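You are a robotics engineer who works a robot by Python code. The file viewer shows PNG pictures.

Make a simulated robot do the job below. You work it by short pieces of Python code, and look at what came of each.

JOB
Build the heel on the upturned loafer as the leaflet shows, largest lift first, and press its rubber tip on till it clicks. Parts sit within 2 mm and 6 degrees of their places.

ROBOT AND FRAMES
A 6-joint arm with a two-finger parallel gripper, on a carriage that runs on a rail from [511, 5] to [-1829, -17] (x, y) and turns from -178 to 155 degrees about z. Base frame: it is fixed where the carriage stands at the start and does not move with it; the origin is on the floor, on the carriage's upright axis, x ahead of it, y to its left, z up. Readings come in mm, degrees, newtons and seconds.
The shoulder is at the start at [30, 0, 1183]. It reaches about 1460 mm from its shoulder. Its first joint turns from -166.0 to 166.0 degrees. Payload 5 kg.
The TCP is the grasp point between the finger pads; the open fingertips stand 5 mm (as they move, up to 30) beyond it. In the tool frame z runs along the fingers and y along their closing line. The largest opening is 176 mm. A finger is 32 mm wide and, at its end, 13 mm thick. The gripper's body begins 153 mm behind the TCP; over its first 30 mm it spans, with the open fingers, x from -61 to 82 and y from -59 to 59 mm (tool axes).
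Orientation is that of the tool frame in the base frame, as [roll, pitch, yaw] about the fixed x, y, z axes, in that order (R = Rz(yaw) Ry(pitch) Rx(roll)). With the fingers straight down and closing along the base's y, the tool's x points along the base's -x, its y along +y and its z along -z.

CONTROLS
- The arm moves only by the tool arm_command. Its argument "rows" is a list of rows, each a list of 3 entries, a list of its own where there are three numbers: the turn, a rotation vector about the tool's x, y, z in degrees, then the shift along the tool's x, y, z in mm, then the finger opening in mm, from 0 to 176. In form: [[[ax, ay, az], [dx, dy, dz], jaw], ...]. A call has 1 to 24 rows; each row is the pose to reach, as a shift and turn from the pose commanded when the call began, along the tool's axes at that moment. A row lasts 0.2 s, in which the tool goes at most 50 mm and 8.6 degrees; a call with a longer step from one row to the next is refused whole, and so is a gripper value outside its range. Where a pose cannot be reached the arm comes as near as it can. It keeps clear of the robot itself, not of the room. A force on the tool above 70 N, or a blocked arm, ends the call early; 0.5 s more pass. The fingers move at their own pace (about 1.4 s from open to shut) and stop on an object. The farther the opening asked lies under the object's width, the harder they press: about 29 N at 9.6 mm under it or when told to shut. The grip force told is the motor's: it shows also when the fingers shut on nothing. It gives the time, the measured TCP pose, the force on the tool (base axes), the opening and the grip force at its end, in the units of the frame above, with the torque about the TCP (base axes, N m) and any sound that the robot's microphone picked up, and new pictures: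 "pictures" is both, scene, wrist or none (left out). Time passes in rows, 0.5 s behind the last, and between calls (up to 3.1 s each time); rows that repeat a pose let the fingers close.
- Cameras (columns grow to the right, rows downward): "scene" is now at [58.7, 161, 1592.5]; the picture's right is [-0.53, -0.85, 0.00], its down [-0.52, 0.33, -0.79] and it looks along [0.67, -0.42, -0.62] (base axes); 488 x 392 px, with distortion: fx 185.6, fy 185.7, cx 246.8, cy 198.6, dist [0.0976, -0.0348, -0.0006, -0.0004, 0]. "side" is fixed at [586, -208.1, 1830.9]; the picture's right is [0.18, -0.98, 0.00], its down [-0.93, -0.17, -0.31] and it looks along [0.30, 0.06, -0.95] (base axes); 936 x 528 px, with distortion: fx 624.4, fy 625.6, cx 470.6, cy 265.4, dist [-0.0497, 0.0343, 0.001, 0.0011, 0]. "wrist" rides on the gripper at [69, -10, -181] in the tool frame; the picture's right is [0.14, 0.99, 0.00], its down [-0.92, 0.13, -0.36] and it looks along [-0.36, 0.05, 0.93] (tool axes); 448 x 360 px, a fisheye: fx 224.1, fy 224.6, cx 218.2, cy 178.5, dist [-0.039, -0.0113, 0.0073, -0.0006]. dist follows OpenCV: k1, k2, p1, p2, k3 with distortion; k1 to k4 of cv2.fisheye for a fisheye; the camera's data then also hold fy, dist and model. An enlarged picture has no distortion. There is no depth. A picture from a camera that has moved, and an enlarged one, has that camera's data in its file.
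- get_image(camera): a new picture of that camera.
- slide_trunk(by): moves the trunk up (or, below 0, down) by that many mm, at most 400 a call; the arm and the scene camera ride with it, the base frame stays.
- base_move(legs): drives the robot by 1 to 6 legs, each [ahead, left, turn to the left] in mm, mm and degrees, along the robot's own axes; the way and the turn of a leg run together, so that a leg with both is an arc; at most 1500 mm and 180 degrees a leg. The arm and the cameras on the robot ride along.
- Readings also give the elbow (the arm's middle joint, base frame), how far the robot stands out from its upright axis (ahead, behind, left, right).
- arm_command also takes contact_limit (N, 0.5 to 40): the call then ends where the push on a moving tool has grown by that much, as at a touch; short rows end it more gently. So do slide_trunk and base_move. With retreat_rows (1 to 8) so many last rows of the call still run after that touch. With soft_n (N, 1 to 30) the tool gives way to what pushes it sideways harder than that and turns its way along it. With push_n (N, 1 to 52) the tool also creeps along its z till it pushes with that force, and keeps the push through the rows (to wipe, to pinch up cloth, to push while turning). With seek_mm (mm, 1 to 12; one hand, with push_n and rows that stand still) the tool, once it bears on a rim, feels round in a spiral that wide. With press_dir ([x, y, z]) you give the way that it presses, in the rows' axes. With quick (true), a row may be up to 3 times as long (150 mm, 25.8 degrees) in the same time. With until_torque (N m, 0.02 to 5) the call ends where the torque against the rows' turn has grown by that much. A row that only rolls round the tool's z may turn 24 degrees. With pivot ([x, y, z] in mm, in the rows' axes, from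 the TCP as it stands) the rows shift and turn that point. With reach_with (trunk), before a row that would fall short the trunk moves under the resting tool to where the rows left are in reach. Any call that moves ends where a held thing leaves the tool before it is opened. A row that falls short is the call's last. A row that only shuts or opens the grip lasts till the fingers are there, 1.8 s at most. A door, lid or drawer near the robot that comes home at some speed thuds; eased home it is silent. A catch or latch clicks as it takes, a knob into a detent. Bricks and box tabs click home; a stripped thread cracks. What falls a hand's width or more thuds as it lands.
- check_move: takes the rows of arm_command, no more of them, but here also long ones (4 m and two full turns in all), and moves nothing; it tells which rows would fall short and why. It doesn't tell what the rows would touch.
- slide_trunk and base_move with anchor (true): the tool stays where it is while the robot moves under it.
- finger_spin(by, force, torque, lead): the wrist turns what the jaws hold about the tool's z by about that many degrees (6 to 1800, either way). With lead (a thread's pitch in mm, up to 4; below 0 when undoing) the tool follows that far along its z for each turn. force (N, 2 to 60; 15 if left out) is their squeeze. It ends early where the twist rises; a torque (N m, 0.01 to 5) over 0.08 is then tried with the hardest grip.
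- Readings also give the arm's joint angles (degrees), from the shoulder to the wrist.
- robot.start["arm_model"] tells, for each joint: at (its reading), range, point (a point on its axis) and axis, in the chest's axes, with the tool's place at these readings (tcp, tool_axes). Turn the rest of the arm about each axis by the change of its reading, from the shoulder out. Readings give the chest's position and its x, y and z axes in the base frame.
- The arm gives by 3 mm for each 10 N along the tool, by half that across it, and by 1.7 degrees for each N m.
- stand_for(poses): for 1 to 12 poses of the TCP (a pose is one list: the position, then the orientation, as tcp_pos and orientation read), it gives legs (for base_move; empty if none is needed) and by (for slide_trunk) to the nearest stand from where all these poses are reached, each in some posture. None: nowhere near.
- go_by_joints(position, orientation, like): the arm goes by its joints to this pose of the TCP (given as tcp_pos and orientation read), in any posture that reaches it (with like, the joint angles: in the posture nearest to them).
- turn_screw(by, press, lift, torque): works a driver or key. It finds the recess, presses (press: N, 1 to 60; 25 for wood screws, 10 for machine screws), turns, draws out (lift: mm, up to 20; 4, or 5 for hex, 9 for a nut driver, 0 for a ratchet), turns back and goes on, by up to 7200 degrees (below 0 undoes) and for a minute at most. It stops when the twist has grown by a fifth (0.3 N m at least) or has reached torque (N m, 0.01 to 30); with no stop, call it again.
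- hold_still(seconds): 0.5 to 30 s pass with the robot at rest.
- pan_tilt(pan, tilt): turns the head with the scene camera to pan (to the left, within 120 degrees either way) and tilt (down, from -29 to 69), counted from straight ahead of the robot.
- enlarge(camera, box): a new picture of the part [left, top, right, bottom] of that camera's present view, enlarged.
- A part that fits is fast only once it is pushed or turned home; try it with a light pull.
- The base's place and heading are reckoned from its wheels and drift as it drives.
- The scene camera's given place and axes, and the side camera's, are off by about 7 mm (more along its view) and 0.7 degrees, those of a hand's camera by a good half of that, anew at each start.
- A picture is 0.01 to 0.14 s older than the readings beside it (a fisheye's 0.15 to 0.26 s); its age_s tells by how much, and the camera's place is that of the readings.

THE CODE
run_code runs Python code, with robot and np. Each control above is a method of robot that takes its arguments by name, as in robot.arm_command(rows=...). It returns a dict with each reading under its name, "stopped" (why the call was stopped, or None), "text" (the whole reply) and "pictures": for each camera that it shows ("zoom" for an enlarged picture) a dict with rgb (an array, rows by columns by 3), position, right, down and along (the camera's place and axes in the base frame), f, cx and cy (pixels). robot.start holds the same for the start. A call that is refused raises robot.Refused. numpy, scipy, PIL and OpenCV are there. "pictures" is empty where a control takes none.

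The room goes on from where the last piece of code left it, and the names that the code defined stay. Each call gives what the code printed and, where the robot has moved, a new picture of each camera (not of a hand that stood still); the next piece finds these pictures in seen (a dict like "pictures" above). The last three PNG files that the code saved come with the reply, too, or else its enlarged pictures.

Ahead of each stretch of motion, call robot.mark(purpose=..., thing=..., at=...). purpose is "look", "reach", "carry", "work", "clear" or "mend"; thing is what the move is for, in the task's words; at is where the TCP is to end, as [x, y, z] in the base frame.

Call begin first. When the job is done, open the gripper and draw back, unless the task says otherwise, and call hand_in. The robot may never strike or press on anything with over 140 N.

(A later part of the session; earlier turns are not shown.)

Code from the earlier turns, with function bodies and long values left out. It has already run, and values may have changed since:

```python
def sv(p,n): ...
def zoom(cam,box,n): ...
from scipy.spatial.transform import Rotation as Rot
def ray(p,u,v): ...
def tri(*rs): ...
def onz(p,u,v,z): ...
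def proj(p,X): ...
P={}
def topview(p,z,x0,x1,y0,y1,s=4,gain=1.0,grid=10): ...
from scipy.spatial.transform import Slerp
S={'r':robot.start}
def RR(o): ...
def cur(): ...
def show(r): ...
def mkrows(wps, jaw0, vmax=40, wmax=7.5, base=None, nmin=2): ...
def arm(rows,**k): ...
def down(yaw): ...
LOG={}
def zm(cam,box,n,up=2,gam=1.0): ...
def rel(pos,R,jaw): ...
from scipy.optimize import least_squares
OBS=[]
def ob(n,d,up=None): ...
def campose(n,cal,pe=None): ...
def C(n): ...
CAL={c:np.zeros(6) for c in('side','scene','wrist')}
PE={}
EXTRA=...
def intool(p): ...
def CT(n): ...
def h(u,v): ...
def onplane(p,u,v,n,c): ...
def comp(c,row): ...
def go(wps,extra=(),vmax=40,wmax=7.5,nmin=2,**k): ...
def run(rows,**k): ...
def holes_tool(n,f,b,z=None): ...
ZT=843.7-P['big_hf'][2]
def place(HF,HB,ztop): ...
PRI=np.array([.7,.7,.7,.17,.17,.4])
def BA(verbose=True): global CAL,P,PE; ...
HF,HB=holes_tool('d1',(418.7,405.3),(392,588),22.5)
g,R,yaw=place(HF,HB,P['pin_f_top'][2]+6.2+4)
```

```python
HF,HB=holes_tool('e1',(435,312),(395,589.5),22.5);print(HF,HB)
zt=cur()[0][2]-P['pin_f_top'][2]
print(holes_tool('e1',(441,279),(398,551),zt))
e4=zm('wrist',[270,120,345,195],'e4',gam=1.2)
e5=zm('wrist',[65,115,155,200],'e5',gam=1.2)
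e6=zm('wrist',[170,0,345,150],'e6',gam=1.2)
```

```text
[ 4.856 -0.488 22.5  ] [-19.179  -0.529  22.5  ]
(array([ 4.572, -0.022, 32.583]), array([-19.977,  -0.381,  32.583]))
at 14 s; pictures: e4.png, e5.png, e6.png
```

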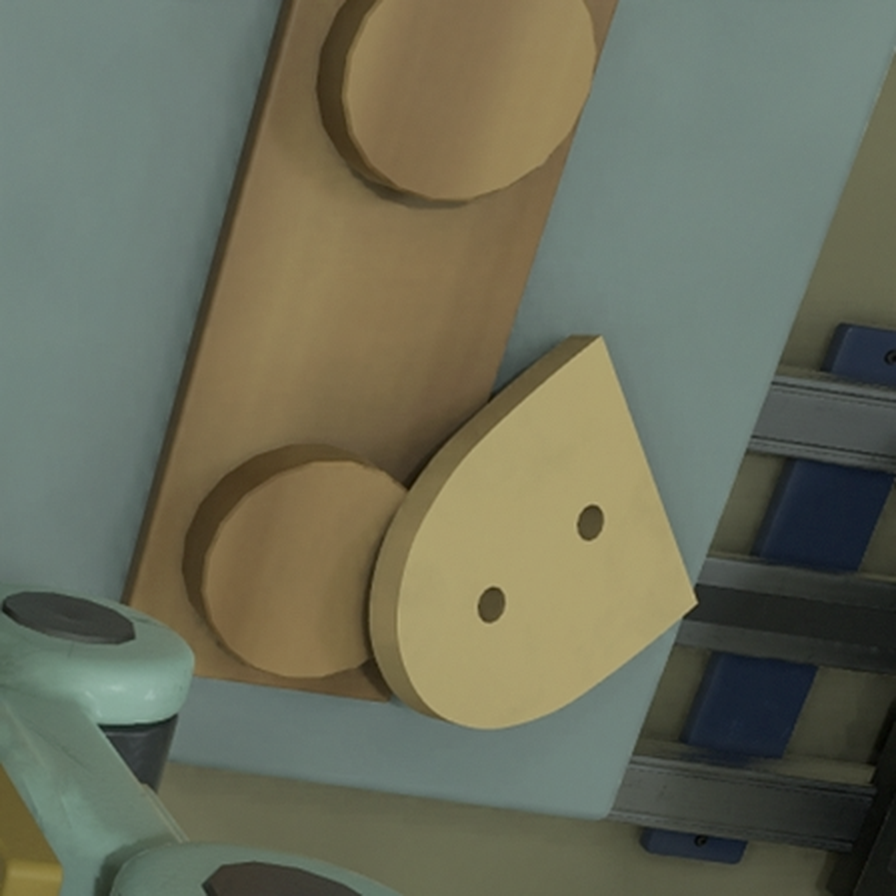

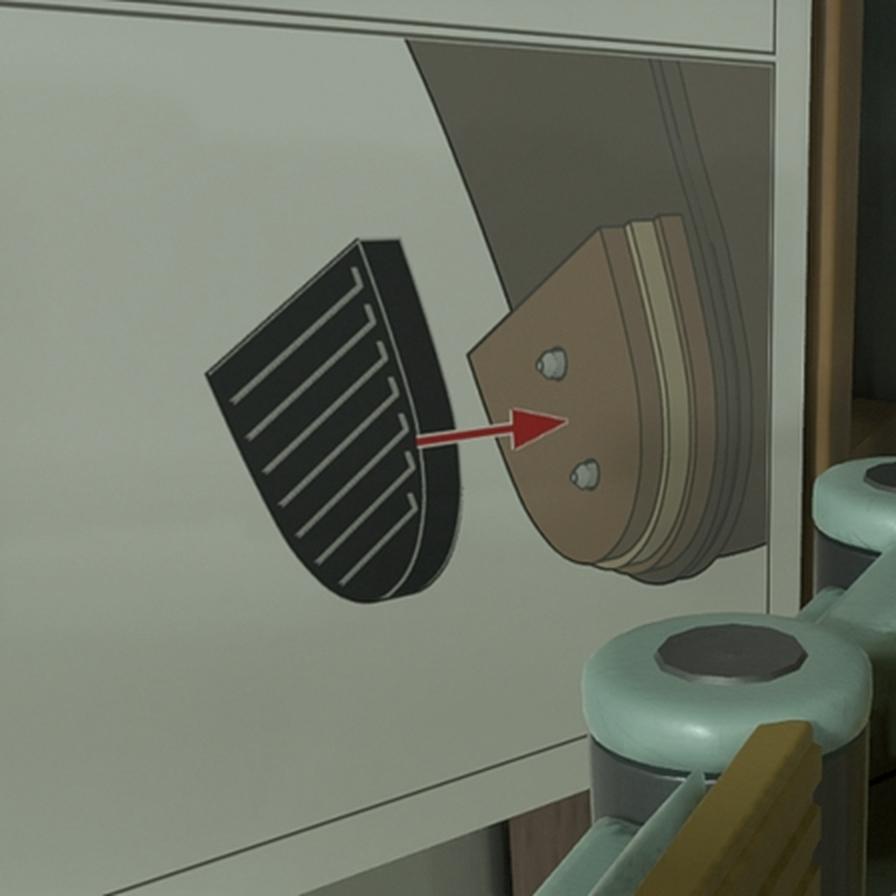

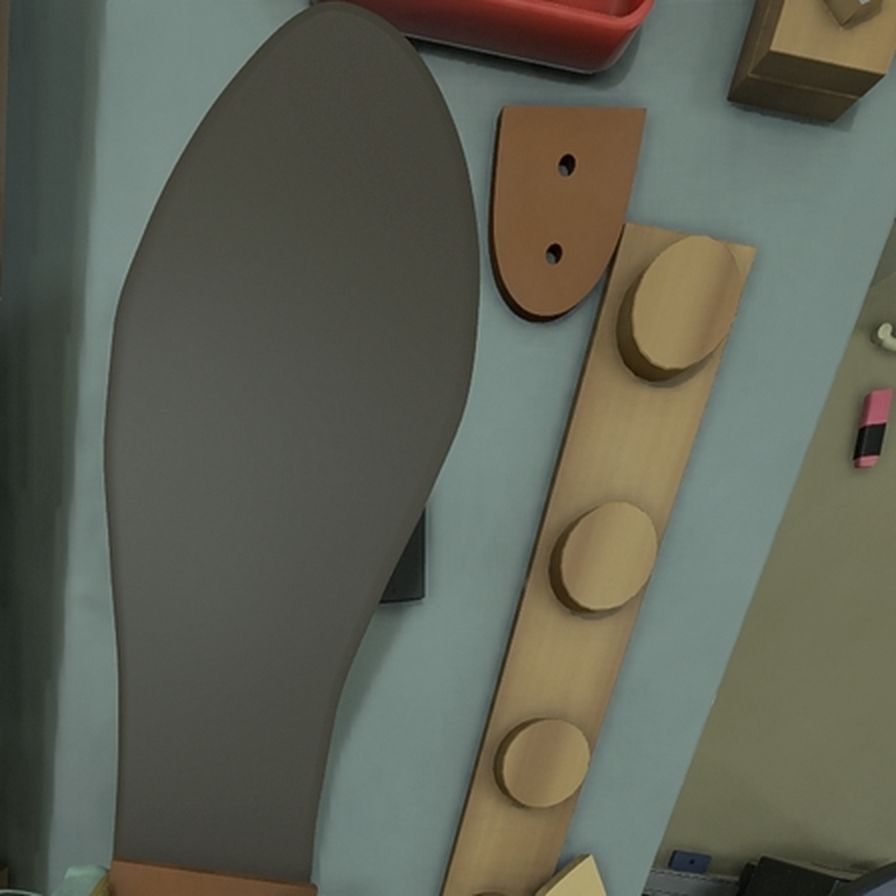

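```python
rows=[[[0,0,0.4],[-0.4,0.3,z],46] for z in (2,4,6,8,11,15,19,22,24,25.5,27,28)]
r=run(rows,contact_limit=6)
print(r['text'])
f1=zm('wrist',[180,138,255,213],'f1',gam=1.5)
f2=zm('scene',[195,160,250,205],'f2',gam=1.4)
```

```text
{'stopped': "stopped in row 11: the force on the tool changed by as much as was asked; the commanded pose now lies on the row's line, as far along as the tool got", 'time': 16.3, 'tcp_pos': [1018.3, -210.1, 944.8], 'orientation': [-179.9, -0.2, -89.0], 'ft_force': [-0.1, 0.6, 0.1], 'wrist_torque': [0.01, 0.01, 0.01], 'finger_gap': 57.6, 'finger_force': 28.5, 'joint angles': [12.0, 59.3, 0.0, 61.2, -0.2, 59.5, -102.9]}
12 rows; err [0. 0. 0.] [0. 0. 0.] []
time: 16.3
tcp_pos: [1018.3, -210.1, 944.8]
orientation: [-179.9, -0.2, -89.0]
ft_force: [-0.1, 0.6, 0.1]
wrist_torque: [0.01, 0.01, 0.01]
finger_gap: 57.6
finger_force: 28.5
joint angles: [12.0, 59.3, 0.0, 61.2, -0.2, 59.5, -102.9]
elbow: [598.5, -119.5, 1476.8]
joints allow a turn about the tool's z of: [270.0, -70.0]
trunk travel left (down, up): [-150.0, 200.0]
robot x, y, heading: [-0.9, -2.9, 0.0]
stands out: [1079.0, 2060.0, 359.0, 299.0]
chest position: [-0.4, -0.2, 1183.3]
chest axes: [[1.0, -0.0001, 0.0], [0.0001, 1.0, 0.0], [0.0, 0.0, 1.0]]
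head pan, tilt: [-31.9, 38.1]
stopped in row 11: the force on the tool changed by as much as was asked; the commanded pose now lies on the row's line, as far along as the tool got
at 16 s; pictures: scene, wrist, side, f1.png, f2.png
```

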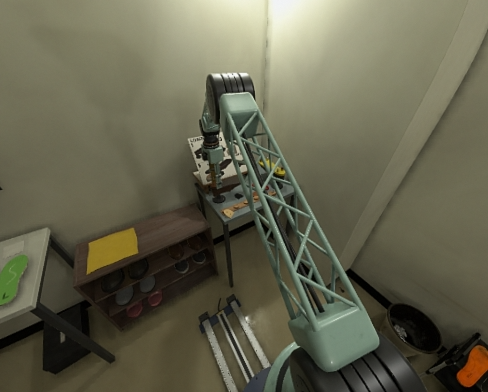

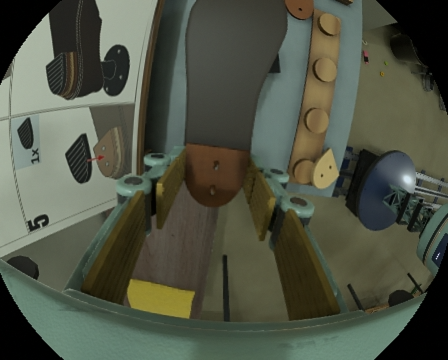

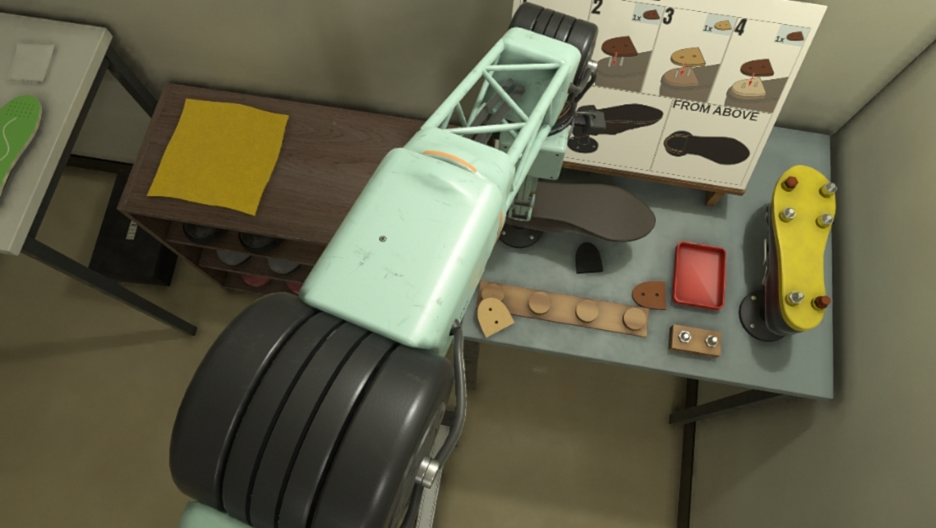

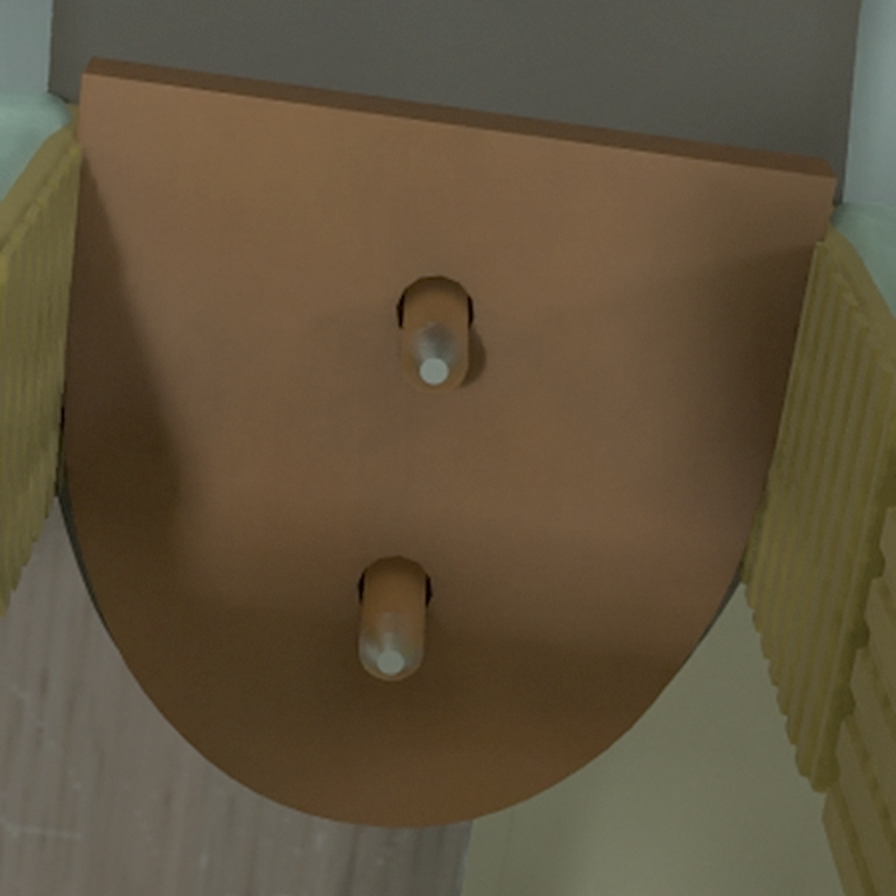

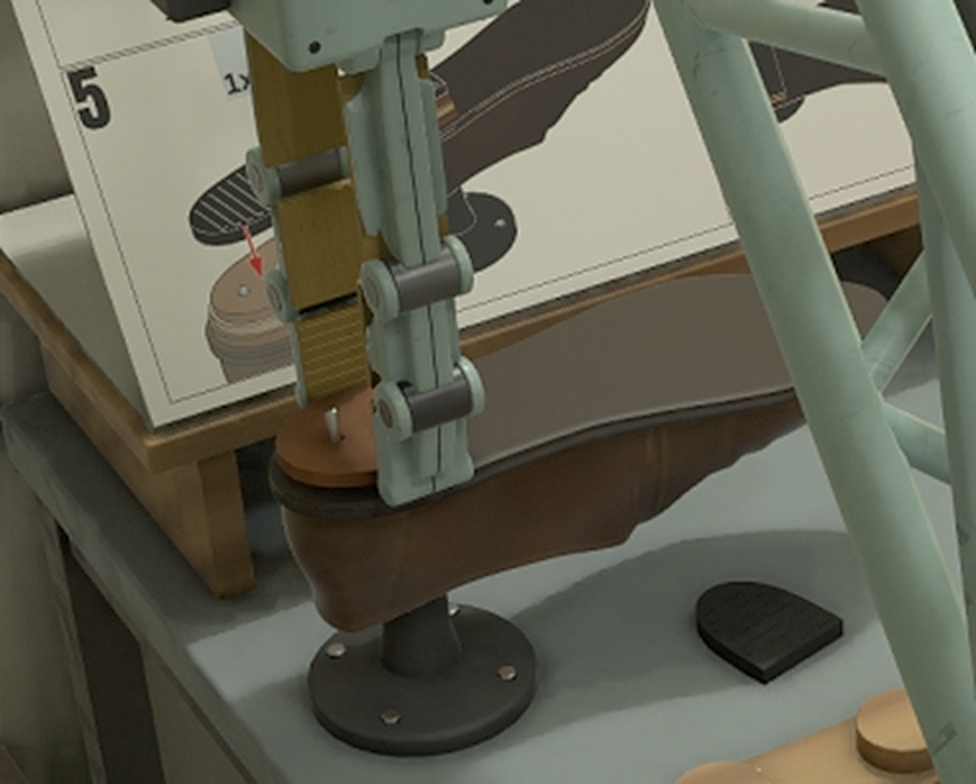

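```python
print(holes_tool('f1',(434,370),(390,662)))
f3=zm('wrist',[275,122,350,197],'f3',gam=1.2)
f4=zm('wrist',[50,115,145,205],'f4',gam=1.2)
ob('e4',dict(tan_hf=(590.5,522.5),tan_hb=(491,604.5),tan_c1=(601,335),tan_c2=(698,603)))
ob('e6',dict(sm_hf=(566.5,165),sm_hb=(553.5,253.5),sm_c1=(647,108),sm_c2=(504,106),rack_c3=(757,247),peg2=(546,763)))
ob('e1',dict(pin_f_top=(441,279)))
BA()
def frame(pf,pb,c1,c2):
    Q=np.array([pf,pb,c1,c2]);n=np.linalg.svd(Q-Q.mean(0))[2][2];n*=np.sign(n[2])
    a=pb-pf;a-=n*(a@n);a/=np.linalg.norm(a);return a,np.cross(n,a),n,(Q-Q.mean(0))@n
a,b,n,e=frame(P['tan_hf'],P['tan_hb'],P['tan_c1'],P['tan_c2']);print(a,b,n,e,np.degrees(np.arccos(n[2])))
print([((P[k]-P['tan_hf'])@np.stack([a,b,n],1)) for k in('tan_hb','tan_c1','tan_c2')])
```

```text
(array([ 4.529, -1.615, 10.656]), array([-19.484,  -1.83 ,  10.656]))
rms px 0.46107077854683637 [(('z5', 'tip_c1'), 1.6), (('b3', 'sm_c1'), 1.3), (('a3', 'sm_c1'), 1.1), (('b3', 'T_dl'), 1.1), (('z6', 'tan_c1'), 1.0)]
{'side': array([-2.754, -0.538,  2.914,  0.503,  0.115, -0.031]), 'scene': array([-0.812,  1.435,  6.635,  0.199,  0.185,  0.264]), 'wrist': array([ 2.615, -0.688,  7.846, -0.101, -0.115,  0.154])}
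T_dl [ 16.6 -55.6 -17.1]; T_dr [ 16.7  55.5 -17.1]; T_l1 [ 15.4 -37.7  26.1]; T_l2 [-15.2 -37.5  26.2]; T_pr [ 17.9  55.  -69.7]; T_r1 [15.3 37.8 26.1]; T_r2 [-15.3  37.7  26.1]; big_c1 [ 908.8 -323.3  820.3]; big_c2 [ 850.6 -324.   820.3]; big_hb [ 880.2 -362.4  821.2]; big_hf [ 879.9 -338.4  821.2]; bolt1 [ 994.2 -189.7  808.7]; bolt2 [ 994.8 -239.7  808.9]; peg2 [ 878.9 -271.4  814.3]; pin_b_top [1018.3 -191.4  935.3]; pin_f_top [1018.7 -215.3  935.3]; rack_c [ 902.4 -166.1  802.4]; rack_c3 [ 856.8 -456.7  802.3]; sm_c1 [ 910.2 -485.6  802.1]; sm_c2 [ 959.2 -478.8  801.9]; sm_hb [ 929.1 -443.4  802.5]; sm_hf [ 932.6 -467.2  802.5]; tan_c1 [ 839.7 -234.9  804.1]; tan_c2 [ 806.4 -192.9  802.4]; tan_hb [ 850.5 -191.4  819.2]; tan_hf [ 833.6 -205.3  809.3]; tip_c1 [ 945.8 -327.   805.9]; tip_c2 [ 958.  -371.1  804.1]; 
[ 840.4 -216.2 1060.3] [-0.44   0.444  0.525  0.257  0.239 -0.054]
[ 876.2 -336.9  895.4] [ 0.646 -0.239 -0.729 -0.205 -0.007  0.151]
[ 878.6 -344.   841.3] [ 0.81  -0.642  0.271 -0.051 -0.013  0.063]
[ 968.  -265.9  999.7] [-1.043  0.544  0.197  0.032  0.08  -0.7  ]
[1018.5 -210.3  967.5] [-0.053 -0.215 -0.241  0.181  0.064  0.2  ]
[0.706 0.578 0.409] [-0.622  0.782 -0.031] [-0.337 -0.233  0.912] [-0.042  0.016  0.013  0.013] 24.18801127988692
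[array([23.989,  0.   ,  0.058]), array([-14.993, -26.85 ,   0.055]), array([-14.934,  26.842,   0.055])]
at 16 s; pictures: f3.png, f4.png
```

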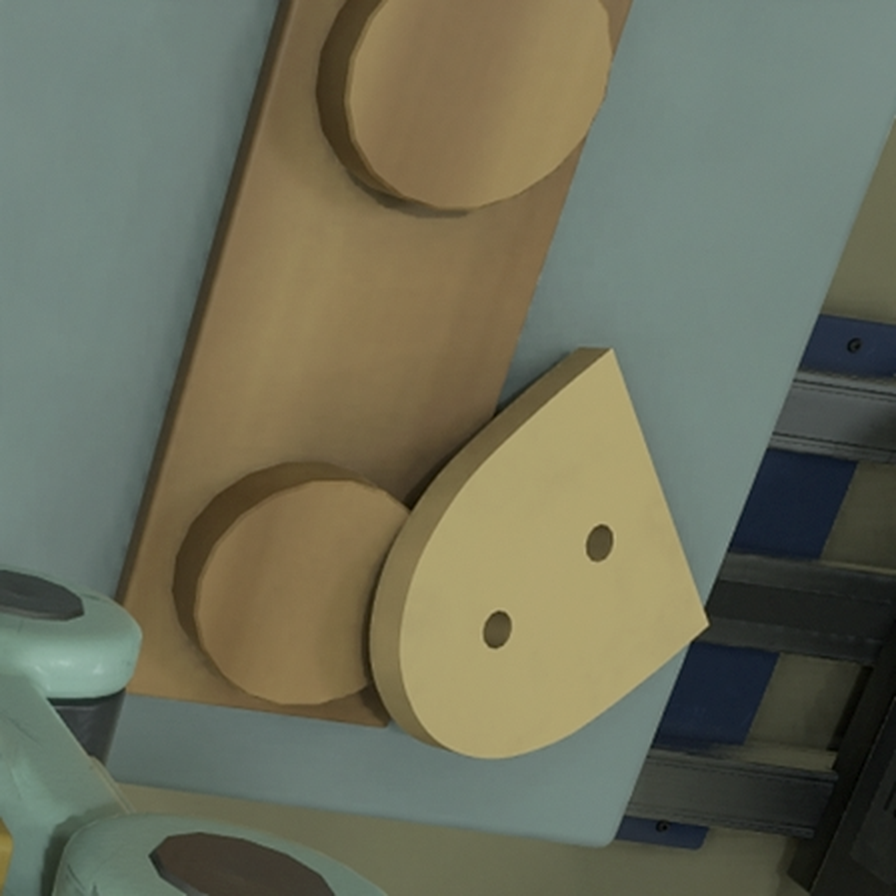

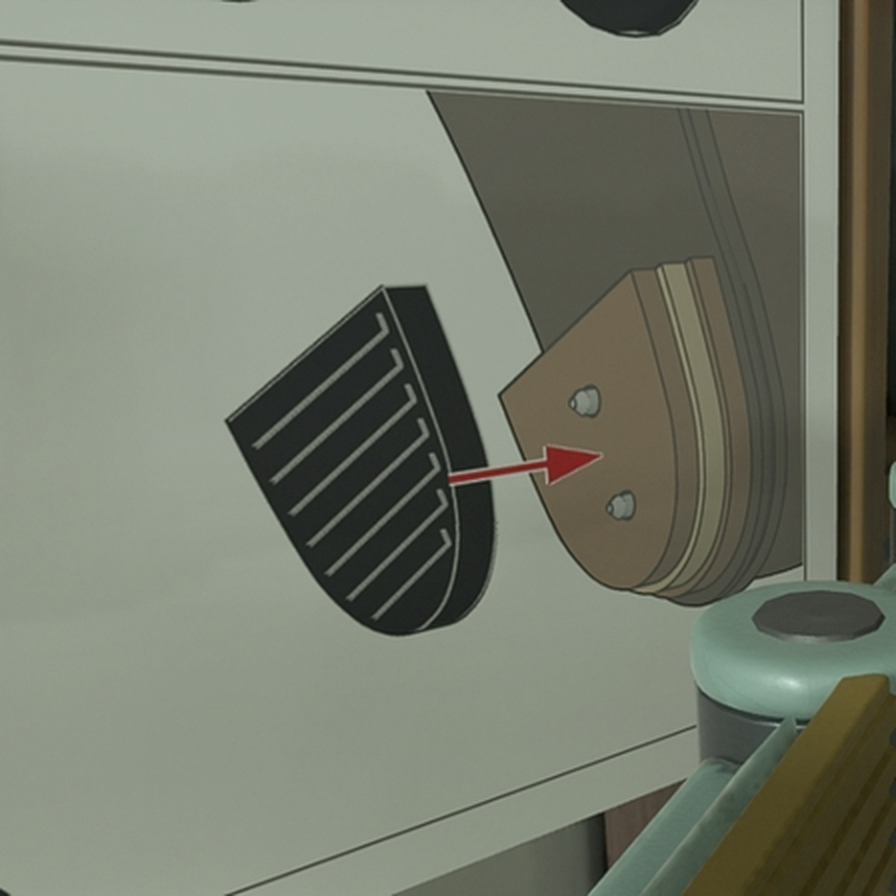

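```python
MOUNT=[intool(LOG[n]) for n in ('w0a','a1','b1','c1','d1','e1','f1')]
for m in MOUNT: print(m['position'],m['right'],m['along'])
robot.mark(purpose='clear',thing='largest lift',at=[1015,-211,985])
r=run([[[0,0,0],[0,0,0],68]])
f5=zm('wrist',[180,138,255,213],'f5',gam=1.5)
f6=zm('scene',[195,160,250,205],'f6',gam=1.4)
```

```text
[  68.3  -10.3 -181.3] [0.138 0.99  0.   ] [-0.357  0.049  0.933]
[  69.521   -9.565 -180.353] [ 0.139  0.99  -0.003] [-0.361  0.053  0.931]
[  67.965   -9.485 -182.648] [ 0.139  0.99  -0.001] [-0.357  0.051  0.933]
[  70.115   -8.652 -181.893] [0.139 0.99  0.001] [-0.361  0.05   0.931]
[  67.67    -9.87  -181.449] [ 0.139  0.99  -0.   ] [-0.358  0.051  0.933]
[  68.917  -10.445 -181.925] [ 0.141  0.99  -0.001] [-0.36   0.052  0.932]
[  68.735  -11.528 -180.141] [ 0.139  0.99  -0.002] [-0.36   0.052  0.932]
{'stopped': None, 'time': 16.8, 'tcp_pos': [1017.2, -212.5, 943.5], 'orientation': [-179.8, -0.2, -89.0], 'ft_force': [-0.2, 0.4, -0.6], 'wrist_torque': [0.01, 0.01, 0.01], 'finger_gap': 67.3, 'finger_force': 0.1, 'joint angles': [12.0, 59.2, 0.0, 61.2, -0.2, 59.4, -102.9]}
1 rows; err [-1.1 -2.4 -1.3] [ 0.002 -0.1    0.   ] []
at 17 s; pictures: scene, wrist, side, f5.png, f6.png
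```

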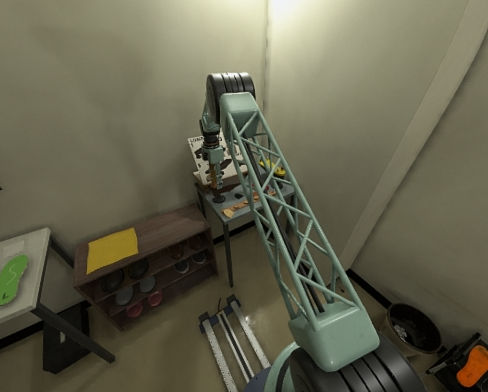

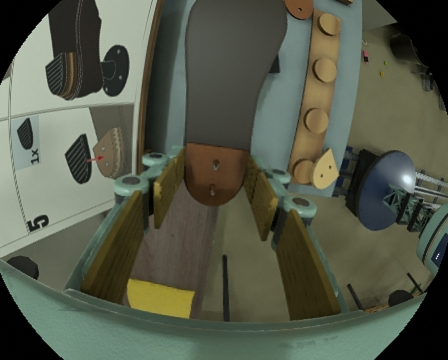

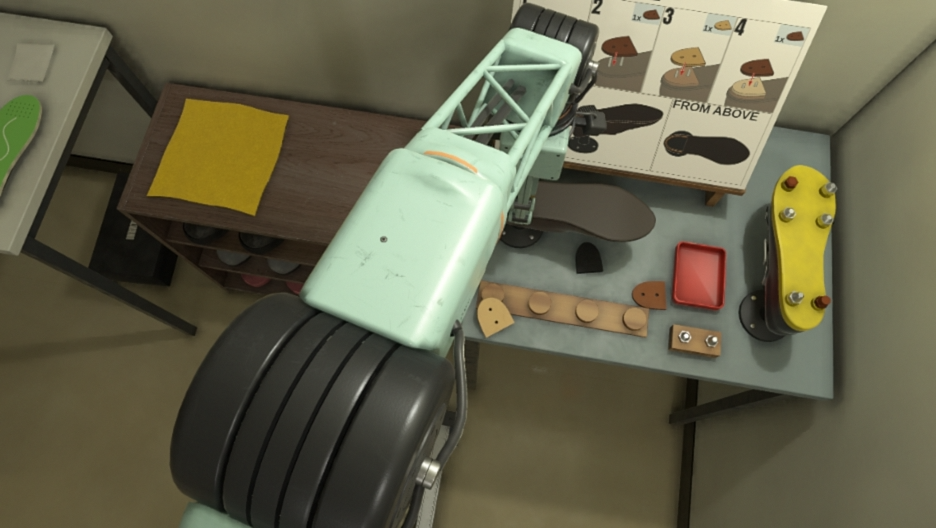

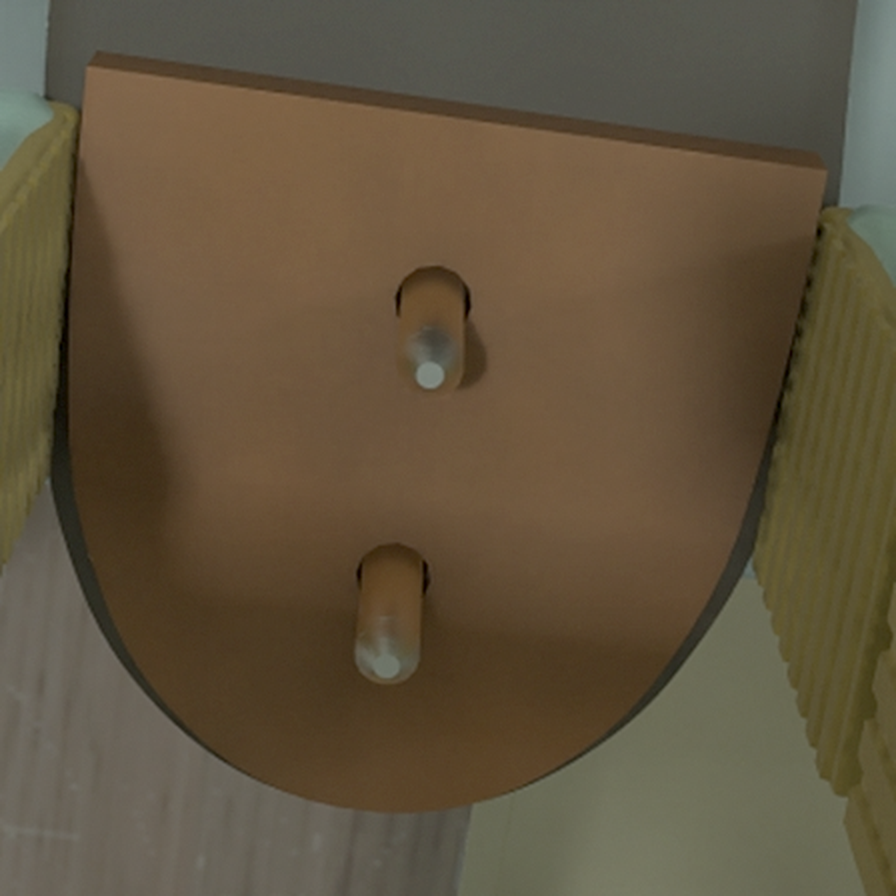

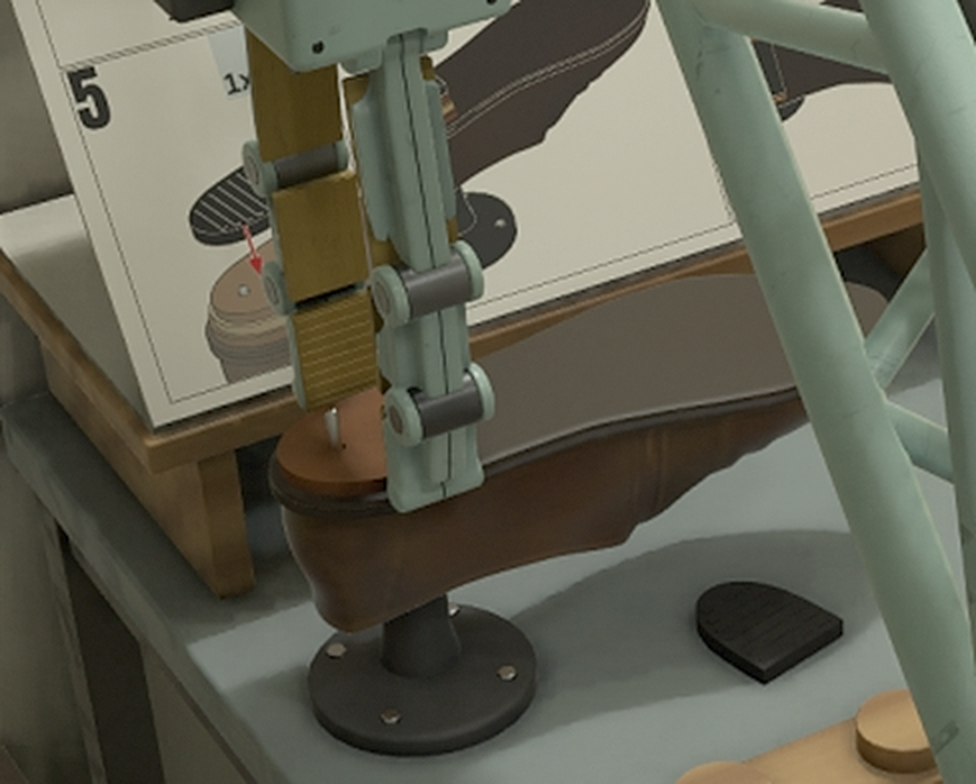

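```python
M_pos=np.array([68.8,-10.0,-181.3])
M_R=Rot.from_matrix([np.stack([m['right'],m['down'],m['along']],1) for m in MOUNT]).mean()
def tcp_of(p):
    R=Rot.from_matrix(np.stack([p['right'],p['down'],p['along']],1))*M_R.inv();return (p['position']-R.apply(M_pos)).round(2),R
mp={}
for n,p in LOG.items():
    if p['cam']=='wrist':
        t=tcp_of(p);print(n,p['tcp'][0],t[0],t[1].as_euler('xyz',degrees=True).round(2));mp[tuple(p['tcp'][0])]=t
for n,p in LOG.items(): p['tcp']=tcp_of(p) if p['cam']=='wrist' else mp[tuple(p['tcp'][0])]
def cur():
    if S.get('for') is not S['r']:
        S['cur']=tcp_of(robot.get_image(camera='wrist')['pictures']['wrist']);S['for']=S['r']
    return S['cur']
ob('f1',dict(pin_f_top=(434,370),pin_b_top=(390,662)))
ob('f3',dict(tan_hf=(599.5,542.5),tan_hb=(497,629.5),tan_c1=(612,348),tan_c2=(710,624)))
PE={};BA()
print(holes_tool('f1',(434,370),(390,662)),holes_tool('f5',(430,374.5),(386,666)))
print(holes_tool('e1',(435,312),(395,589.5)),holes_tool('f5',(433,302),(393.5,576.5)))
```

```text
a1 [ 840.4 -216.2 1060.3] [ 840.91 -215.47 1059.52] [-179.82   -0.38  122.2 ]
a2 [ 840.4 -216.2 1060.3] [ 840.91 -215.47 1059.52] [-179.82   -0.38  122.2 ]
w0a [ 685.   119.8 1196. ] [ 685.11  119.15 1195.84] [-179.91   -0.13  179.94]
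w0b [ 685.   119.8 1196. ] [ 685.11  119.15 1195.84] [-179.91   -0.13  179.94]
b1 [ 876.2 -336.9  895.4] [ 876.67 -337.27  896.58] [179.5    0.16  90.58]
b2 [ 876.2 -336.9  895.4] [ 876.67 -337.27  896.58] [179.5    0.16  90.58]
b4 [ 876.2 -336.9  895.4] [ 876.67 -337.27  896.58] [179.5    0.16  90.58]
b5 [ 876.2 -336.9  895.4] [ 876.67 -337.27  896.58] [179.5    0.16  90.58]
b6 [ 876.2 -336.9  895.4] [ 876.67 -337.27  896.58] [179.5    0.16  90.58]
b7 [ 876.2 -336.9  895.4] [ 876.67 -337.27  896.58] [179.5    0.16  90.58]
c1 [ 878.6 -344.   841.3] [ 879.68 -343.    842.01] [179.98   0.    90.59]
c3 [ 878.7 -344.1  843.7] [ 879.58 -343.83  842.76] [-179.97   -0.03   90.48]
d1 [ 968.  -265.9  999.7] [ 968.59 -265.23  999.75] [-179.77   -0.18 -132.21]
d2 [ 968.  -265.9  999.7] [ 968.59 -265.23  999.75] [-179.77   -0.18 -132.21]
d3 [ 968.  -265.9  999.7] [ 968.59 -265.23  999.75] [-179.77   -0.18 -132.21]
d4 [ 968.  -265.9  999.7] [ 968.59 -265.23  999.75] [-179.77   -0.18 -132.21]
e1 [1018.5 -210.3  967.5] [1018.7  -210.22  968.21] [-179.83   -0.13  -88.89]
e3 [1018.5 -210.3  967.5] [1018.7  -210.22  968.21] [-179.83   -0.13  -88.89]
e4 [1018.5 -210.3  967.5] [1018.7  -210.22  968.21] [-179.83   -0.13  -88.89]
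e5 [1018.5 -210.3  967.5] [1018.7  -210.22  968.21] [-179.83   -0.13  -88.89]
e6 [1018.5 -210.3  967.5] [1018.7  -210.22  968.21] [-179.83   -0.13  -88.89]
f1 [1018.3 -210.1  944.8] [1019.69 -209.84  943.72] [-179.95   -0.15  -89.01]
f3 [1018.3 -210.1  944.8] [1019.69 -209.84  943.72] [-179.95   -0.15  -89.01]
f4 [1018.3 -210.1  944.8] [1019.69 -209.84  943.72] [-179.95   -0.15  -89.01]
f5 [1017.2 -212.5  943.5] [1017.9  -211.01  942.88] [-179.88   -0.16  -88.93]
rms px 0.45253622566966173 [(('z5', 'tip_c1'), 1.6), (('b3', 'sm_c1'), 1.3), (('a3', 'sm_c1'), 1.1), (('b3', 'T_dl'), 1.0), (('z6', 'pin_b_top'), 1.0)]
{'side': array([-2.867, -0.825,  1.868,  0.522,  0.118, -0.057]), 'scene': array([-0.736,  1.243,  6.251,  0.24 ,  0.169,  0.261]), 'wrist': array([ 3.091, -0.053,  6.762, -0.108, -0.127,  0.155])}
T_dl [ 16.8 -55.6 -17. ]; T_dr [ 16.9  55.6 -17. ]; T_l1 [ 15.5 -37.8  26.3]; T_l2 [-15.2 -37.6  26.5]; T_pr [ 18.2  55.2 -69.5]; T_r1 [15.4 37.8 26.3]; T_r2 [-15.3  37.8  26.4]; big_c1 [ 909.2 -323.2  821.5]; big_c2 [ 851.  -323.9  821.5]; big_hb [ 880.5 -362.3  822.4]; big_hf [ 880.2 -338.3  822.4]; bolt1 [ 994.5 -189.6  809.9]; bolt2 [ 995.1 -239.6  810.2]; peg2 [ 879.2 -271.3  815.5]; pin_b_top [1018.6 -191.2  936.5]; pin_f_top [1018.9 -215.1  936.6]; rack_c [ 902.7 -166.   803.6]; rack_c3 [ 857.2 -456.6  803.5]; sm_c1 [ 910.6 -485.5  803.4]; sm_c2 [ 959.6 -478.7  803.2]; sm_hb [ 929.5 -443.3  803.8]; sm_hf [ 933.  -467.1  803.8]; tan_c1 [ 840.  -234.9  805.3]; tan_c2 [ 806.6 -192.9  803.6]; tan_hb [ 850.8 -191.3  820.3]; tan_hf [ 833.9 -205.2  810.5]; tip_c1 [ 946.2 -326.9  807.1]; tip_c2 [ 958.4 -371.   805.4]; 
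[ 840.91 -215.47 1059.52] [-0.545  0.475  0.507  0.257  0.254 -0.026]
[ 876.67 -337.27  896.58] [ 0.544  0.007 -0.745 -0.206 -0.019  0.182]
[ 879.68 -343.    842.01] [ 0.707 -0.41   0.223 -0.047 -0.011  0.086]
[ 968.59 -265.23  999.75] [-0.583  0.262  0.194  0.024  0.067 -0.673]
[1018.7  -210.22  968.21] [ 0.59  -0.198 -0.212  0.166  0.039  0.229]
[1019.69 -209.84  943.72] [-0.754 -0.231  0.032 -0.009  0.006  0.172]
(array([4.72 , 0.228, 8.022]), array([-19.306,   0.021,   8.022])) (array([ 4.321, -0.024,  8.058]), array([-19.705,  -0.249,   8.058]))
(array([ 4.919,  0.165, 21.511]), array([-19.108,   0.078,  21.511])) (array([ 4.84 , -0.008, 24.326]), array([-19.187,  -0.101,  24.326]))
at 17 s; pictures: none, as the robot has not moved
```

```python
S['cmd']=(np.array([1018.1,-210.3,944.2]),down(-89.1))
a,b,n,e=frame(P['tan_hf'],P['tan_hb'],P['tan_c1'],P['tan_c2'])
Rt=Rot.from_matrix(np.stack([-a,np.cross(-n,-a),-n],1));print(Rt.as_euler('xyz',degrees=True))
gt=P['tan_hf']+a*14+n*23.3;print(gt)
sl=Slerp([0,1],Rot.concatenate([S['cmd'][1],Rt]))
wps=[([1016,-210.3,982],sl(0.0),68),([925,-210,975],sl(.5),70),(gt+n*75,sl(.93),70),(gt+n*28,Rt,68)]
rows=mkrows(wps,68,base=S['cmd']);print(robot.check_move(rows=rows)['text'])
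for w in rows: print(comp(S['cmd'],w)[0].round(),end=' ')
robot.mark(purpose='reach',thing='middle (tan) lift',at=gt.tolist())
r=run(rows)
h1=zm('wrist',[165,105,275,215],'h1',gam=1.1)
h2=zm('scene',[195,170,261,225],'h2',gam=1.3)
h3=zm('side',[470,165,626,253],'h3',gam=1.3)
```

```text
[-178.058   24.061 -140.653]
[ 835.957 -202.498  837.459]
every row is in reach
[1018. -210.  956.] [1016. -210.  982.] [1006. -210.  982.] [ 984. -210.  980.] [ 956. -210.  978.] [ 928. -210.  975.] [ 895. -211.  967.] [ 853. -215.  949.] [ 820. -219.  925.] [ 811. -219.  898.] [ 821. -212.  872.] [ 827. -209.  863.] {'stopped': None, 'time': 19.8, 'tcp_pos': [826.5, -209.6, 862.4], 'orientation': [-178.0, 23.9, -140.5], 'ft_force': [-0.7, -0.1, 0.5], 'wrist_torque': [-0.01, -0.04, -0.03], 'finger_gap': 67.0, 'finger_force': 0.2, 'joint angles': [22.8, 48.4, 0.0, 108.3, 65.3, 22.3, -123.0]}
12 rows; err [ 1.078 -0.462 -0.501] [-0.086 -0.085  0.174] []
at 20 s; pictures: scene, wrist, side, h1.png, h2.png, h3.png
```

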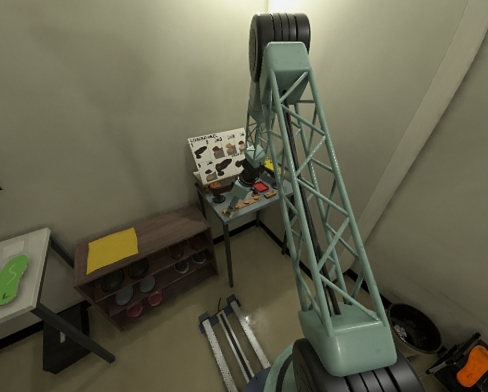

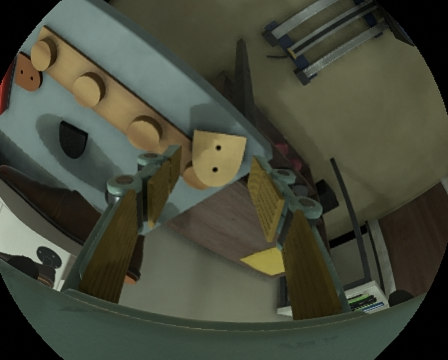

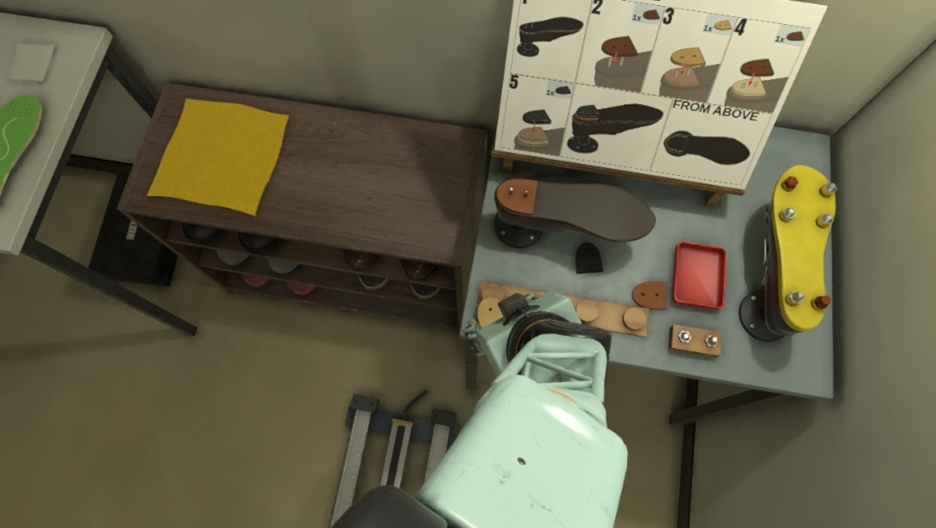

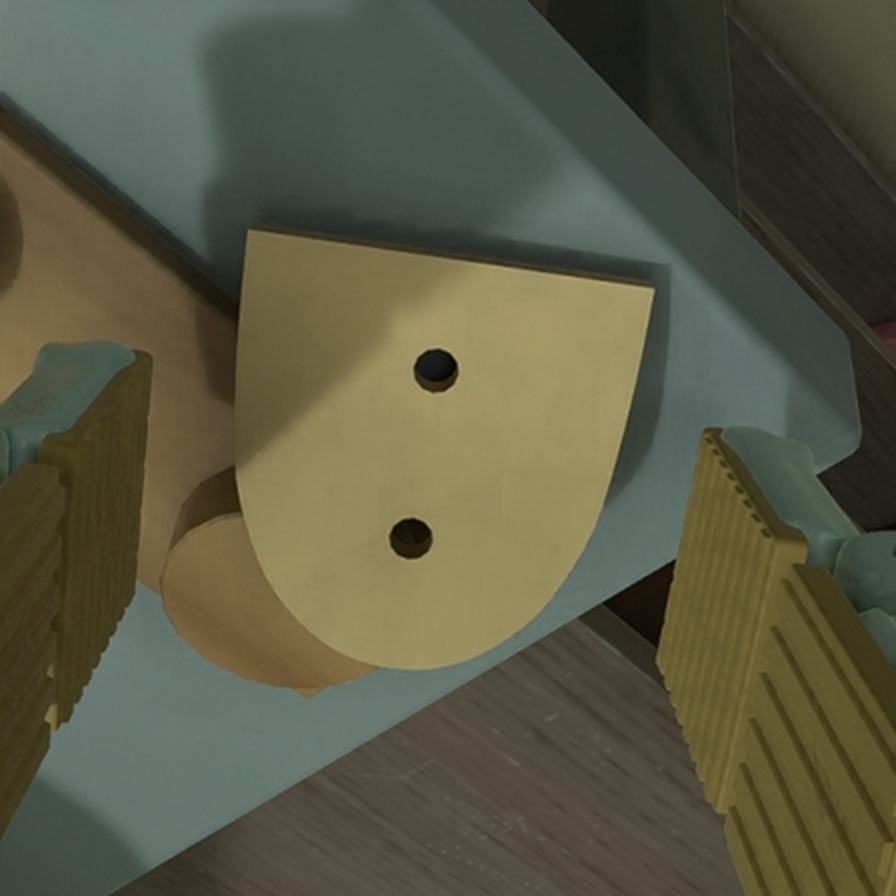

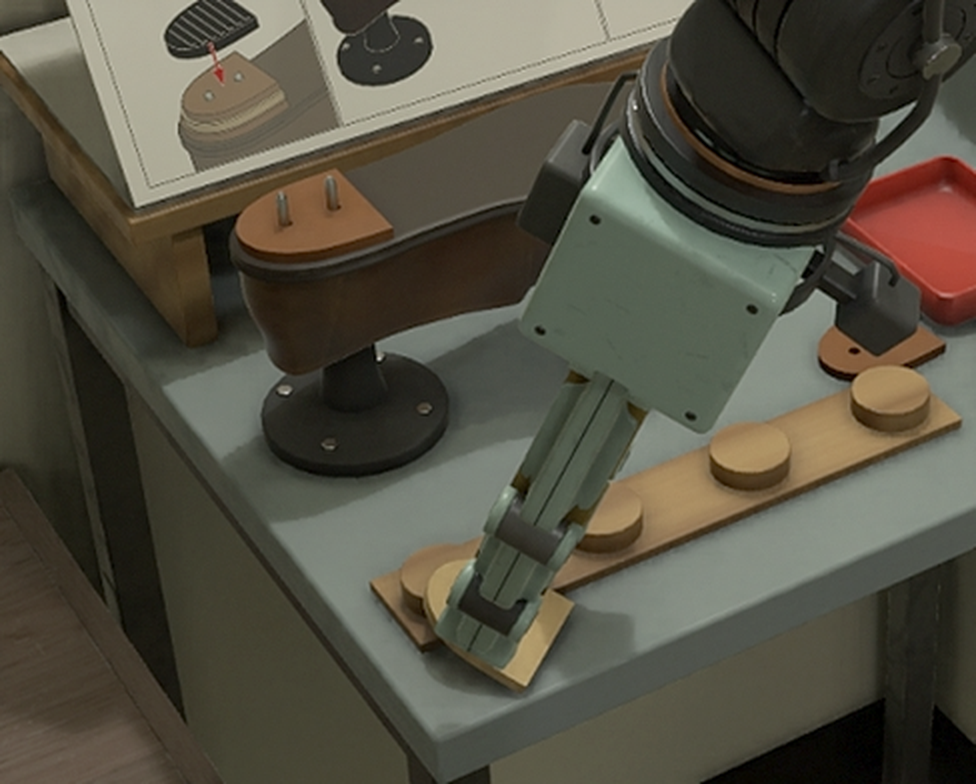

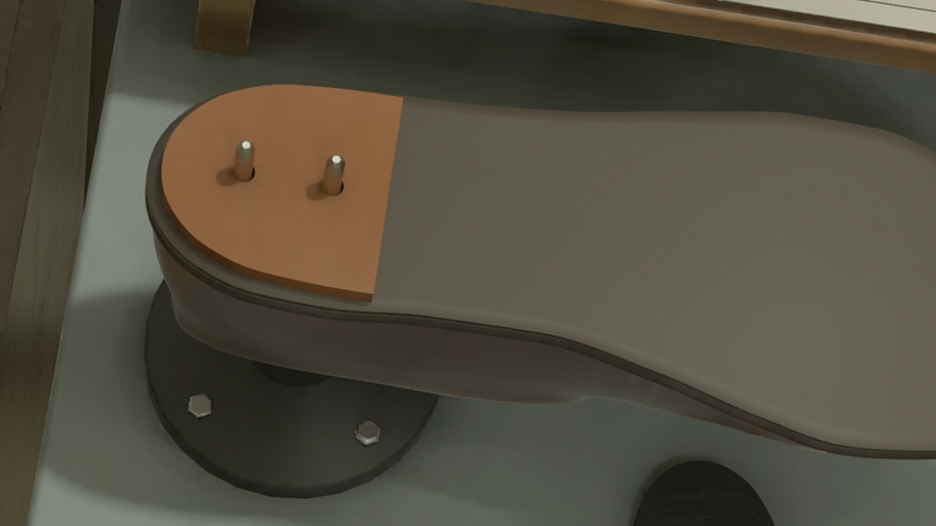

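```python
h4=zm('wrist',[40,105,110,175],'h4',gam=1.8)
h5=zm('wrist',[5,20,115,120],'h5',gam=1.3)
ob('h1',dict(tan_hf=(436,370.5),tan_hb=(410.5,538.5),tan_c1=(247,230),tan_c2=(655,289)))
BA()
def truepose(n):
    t,R=LOG[n]['tcp'];e=PE[tuple(t)];return t+e[:3],Rot.from_rotvec(e[3:],degrees=True)*R
t,R=truepose('h1')
for k in ('tan_hf','tan_hb','tan_c1','tan_c2'): print(k,R.inv().apply(P[k]-t))
print(R.inv().apply(frame(P['tan_hf'],P['tan_hb'],P['tan_c1'],P['tan_c2'])[2]))
```

```text
rms px 0.45270939292813167 [(('z5', 'tip_c1'), 1.6), (('b3', 'sm_c1'), 1.3), (('a3', 'sm_c1'), 1.1), (('b3', 'T_dl'), 1.0), (('z6', 'pin_b_top'), 0.9)]
{'side': array([-2.447, -1.167,  2.046,  0.528,  0.099, -0.004]), 'scene': array([-1.156,  0.812,  7.127,  0.256,  0.181,  0.317]), 'wrist': array([ 3.071,  0.11 ,  6.219, -0.111, -0.12 ,  0.163])}
T_dl [ 16.9 -55.6 -17.6]; T_dr [ 17.   55.5 -17.6]; T_l1 [ 15.5 -37.8  25.8]; T_l2 [-15.1 -37.6  25.9]; T_pr [ 18.2  55.1 -70.1]; T_r1 [15.4 37.8 25.8]; T_r2 [-15.3  37.8  25.8]; big_c1 [ 909.1 -323.   822.6]; big_c2 [ 851.  -323.7  822.6]; big_hb [ 880.5 -362.1  823.5]; big_hf [ 880.2 -338.1  823.5]; bolt1 [ 994.4 -189.6  811.2]; bolt2 [ 994.9 -239.6  811.4]; peg2 [ 879.2 -271.1  816.7]; pin_b_top [1018.5 -191.3  937.6]; pin_f_top [1018.8 -215.2  937.6]; rack_c [ 902.8 -166.   804.8]; rack_c3 [ 857.1 -456.1  804.7]; sm_c1 [ 910.4 -485.1  804.5]; sm_c2 [ 959.3 -478.3  804.3]; sm_hb [ 929.3 -443.   804.9]; sm_hf [ 932.8 -466.7  804.9]; tan_c1 [ 840.2 -234.8  806.5]; tan_c2 [ 806.8 -192.7  804.8]; tan_hb [ 851.  -191.3  821.6]; tan_hf [ 834.  -205.1  811.7]; tip_c1 [ 946.  -326.8  808.3]; tip_c2 [ 958.2 -370.7  806.6]; 
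[ 827.61 -209.46  862.51] [-0.034 -0.209 -0.772 -0.025 -0.008  0.139]
[ 840.91 -215.47 1059.52] [-0.444  0.416  0.532  0.268  0.241 -0.069]
[ 876.67 -337.27  896.58] [ 0.563  0.068 -0.49  -0.179  0.002  0.139]
[ 879.68 -343.    842.01] [ 0.699 -0.354  0.37  -0.046 -0.012  0.053]
[ 968.59 -265.23  999.75] [-0.537  0.344  0.302  0.038  0.077 -0.717]
[1018.7  -210.22  968.21] [ 0.51  -0.17  -0.101  0.178  0.05   0.183]
[1019.69 -209.84  943.72] [-0.847 -0.182  0.134 -0.004  0.023  0.124]
tan_hf [13.191  1.175 48.911]
tan_hb [-10.793   0.978  48.811]
tan_c1 [ 28.305 -25.565  48.785]
tan_c2 [27.928 28.109 48.86 ]
[ 0.     0.001 -1.   ]
at 20 s; pictures: h4.png, h5.png
```

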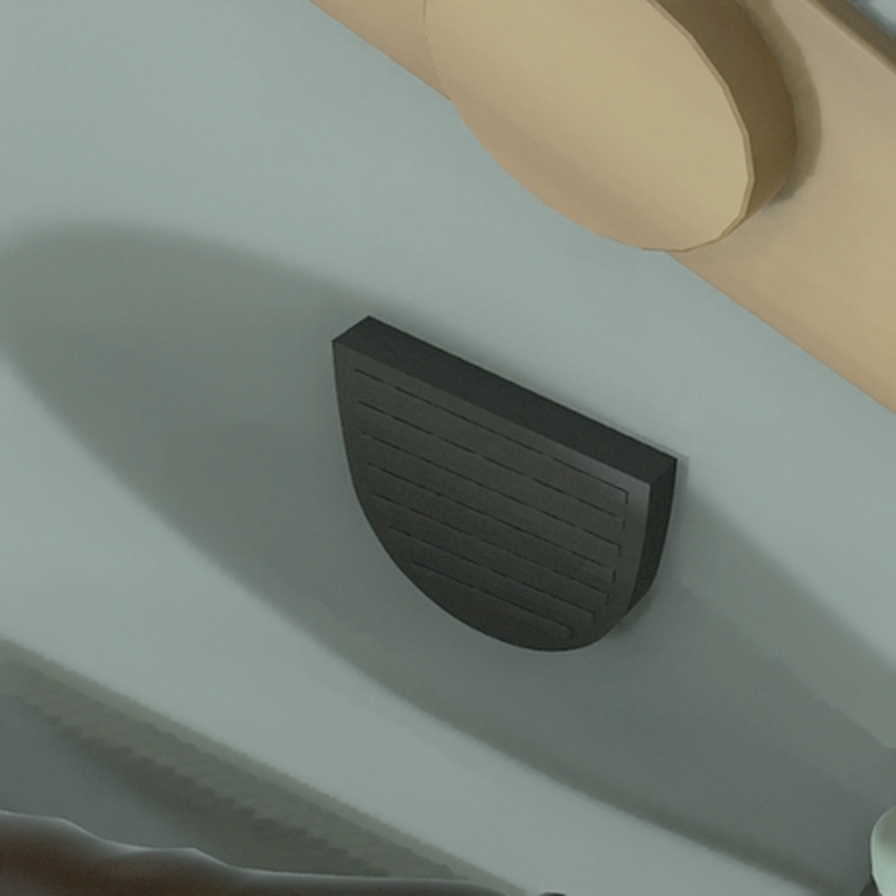

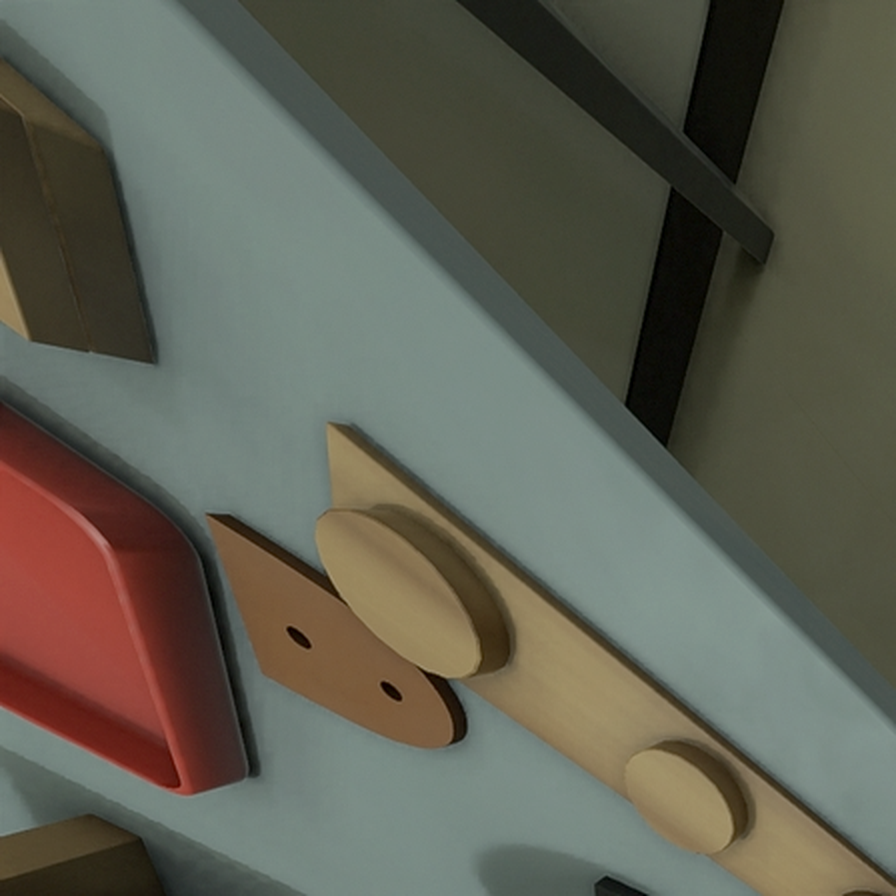

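```python
rows=[[[0,0,0.4],[0,1.1,z],j] for z,j in ((5,68),(10,68),(15,64),(20,64),(23.5,64),(25.7,64))]
r=run(rows,contact_limit=5)
i0=zm('wrist',[180,130,255,205],'i0',gam=1.1)
if r['stopped'] is None:
    r=run([[[0,0,0],[0,0,0],42]])
    i1=zm('wrist',[180,130,255,205],'i1',gam=1.1)
i2=zm('scene',[205,190,260,230],'i2',gam=1.3)
```

```text
{'stopped': None, 'time': 21.5, 'tcp_pos': [833.6, -202.9, 840.3], 'orientation': [-178.1, 24.1, -141.1], 'ft_force': [-1.0, 0.2, -0.6], 'wrist_torque': [0.06, 0.03, -0.02], 'finger_gap': 64.3, 'finger_force': 0.1, 'joint angles': [22.0, 50.3, 0.0, 107.8, 69.1, 21.3, -125.9]}
6 rows; err [-0.767 -0.217 -0.184] [-0.168 -0.097 -0.045] []
{'stopped': None, 'time': 22.0, 'tcp_pos': [833.5, -202.9, 840.4], 'orientation': [-178.1, 24.1, -141.1], 'ft_force': [0.0, -0.2, -0.1], 'wrist_torque': [0.02, -0.01, 0.02], 'finger_gap': 53.2, 'finger_force': 28.0, 'joint angles': [22.0, 50.3, 0.0, 107.8, 69.1, 21.3, -125.9]}
1 rows; err [-0.867 -0.227 -0.184] [-0.171 -0.097 -0.048] []
at 22 s; pictures: scene, wrist, side, i0.png, i1.png, i2.png
```

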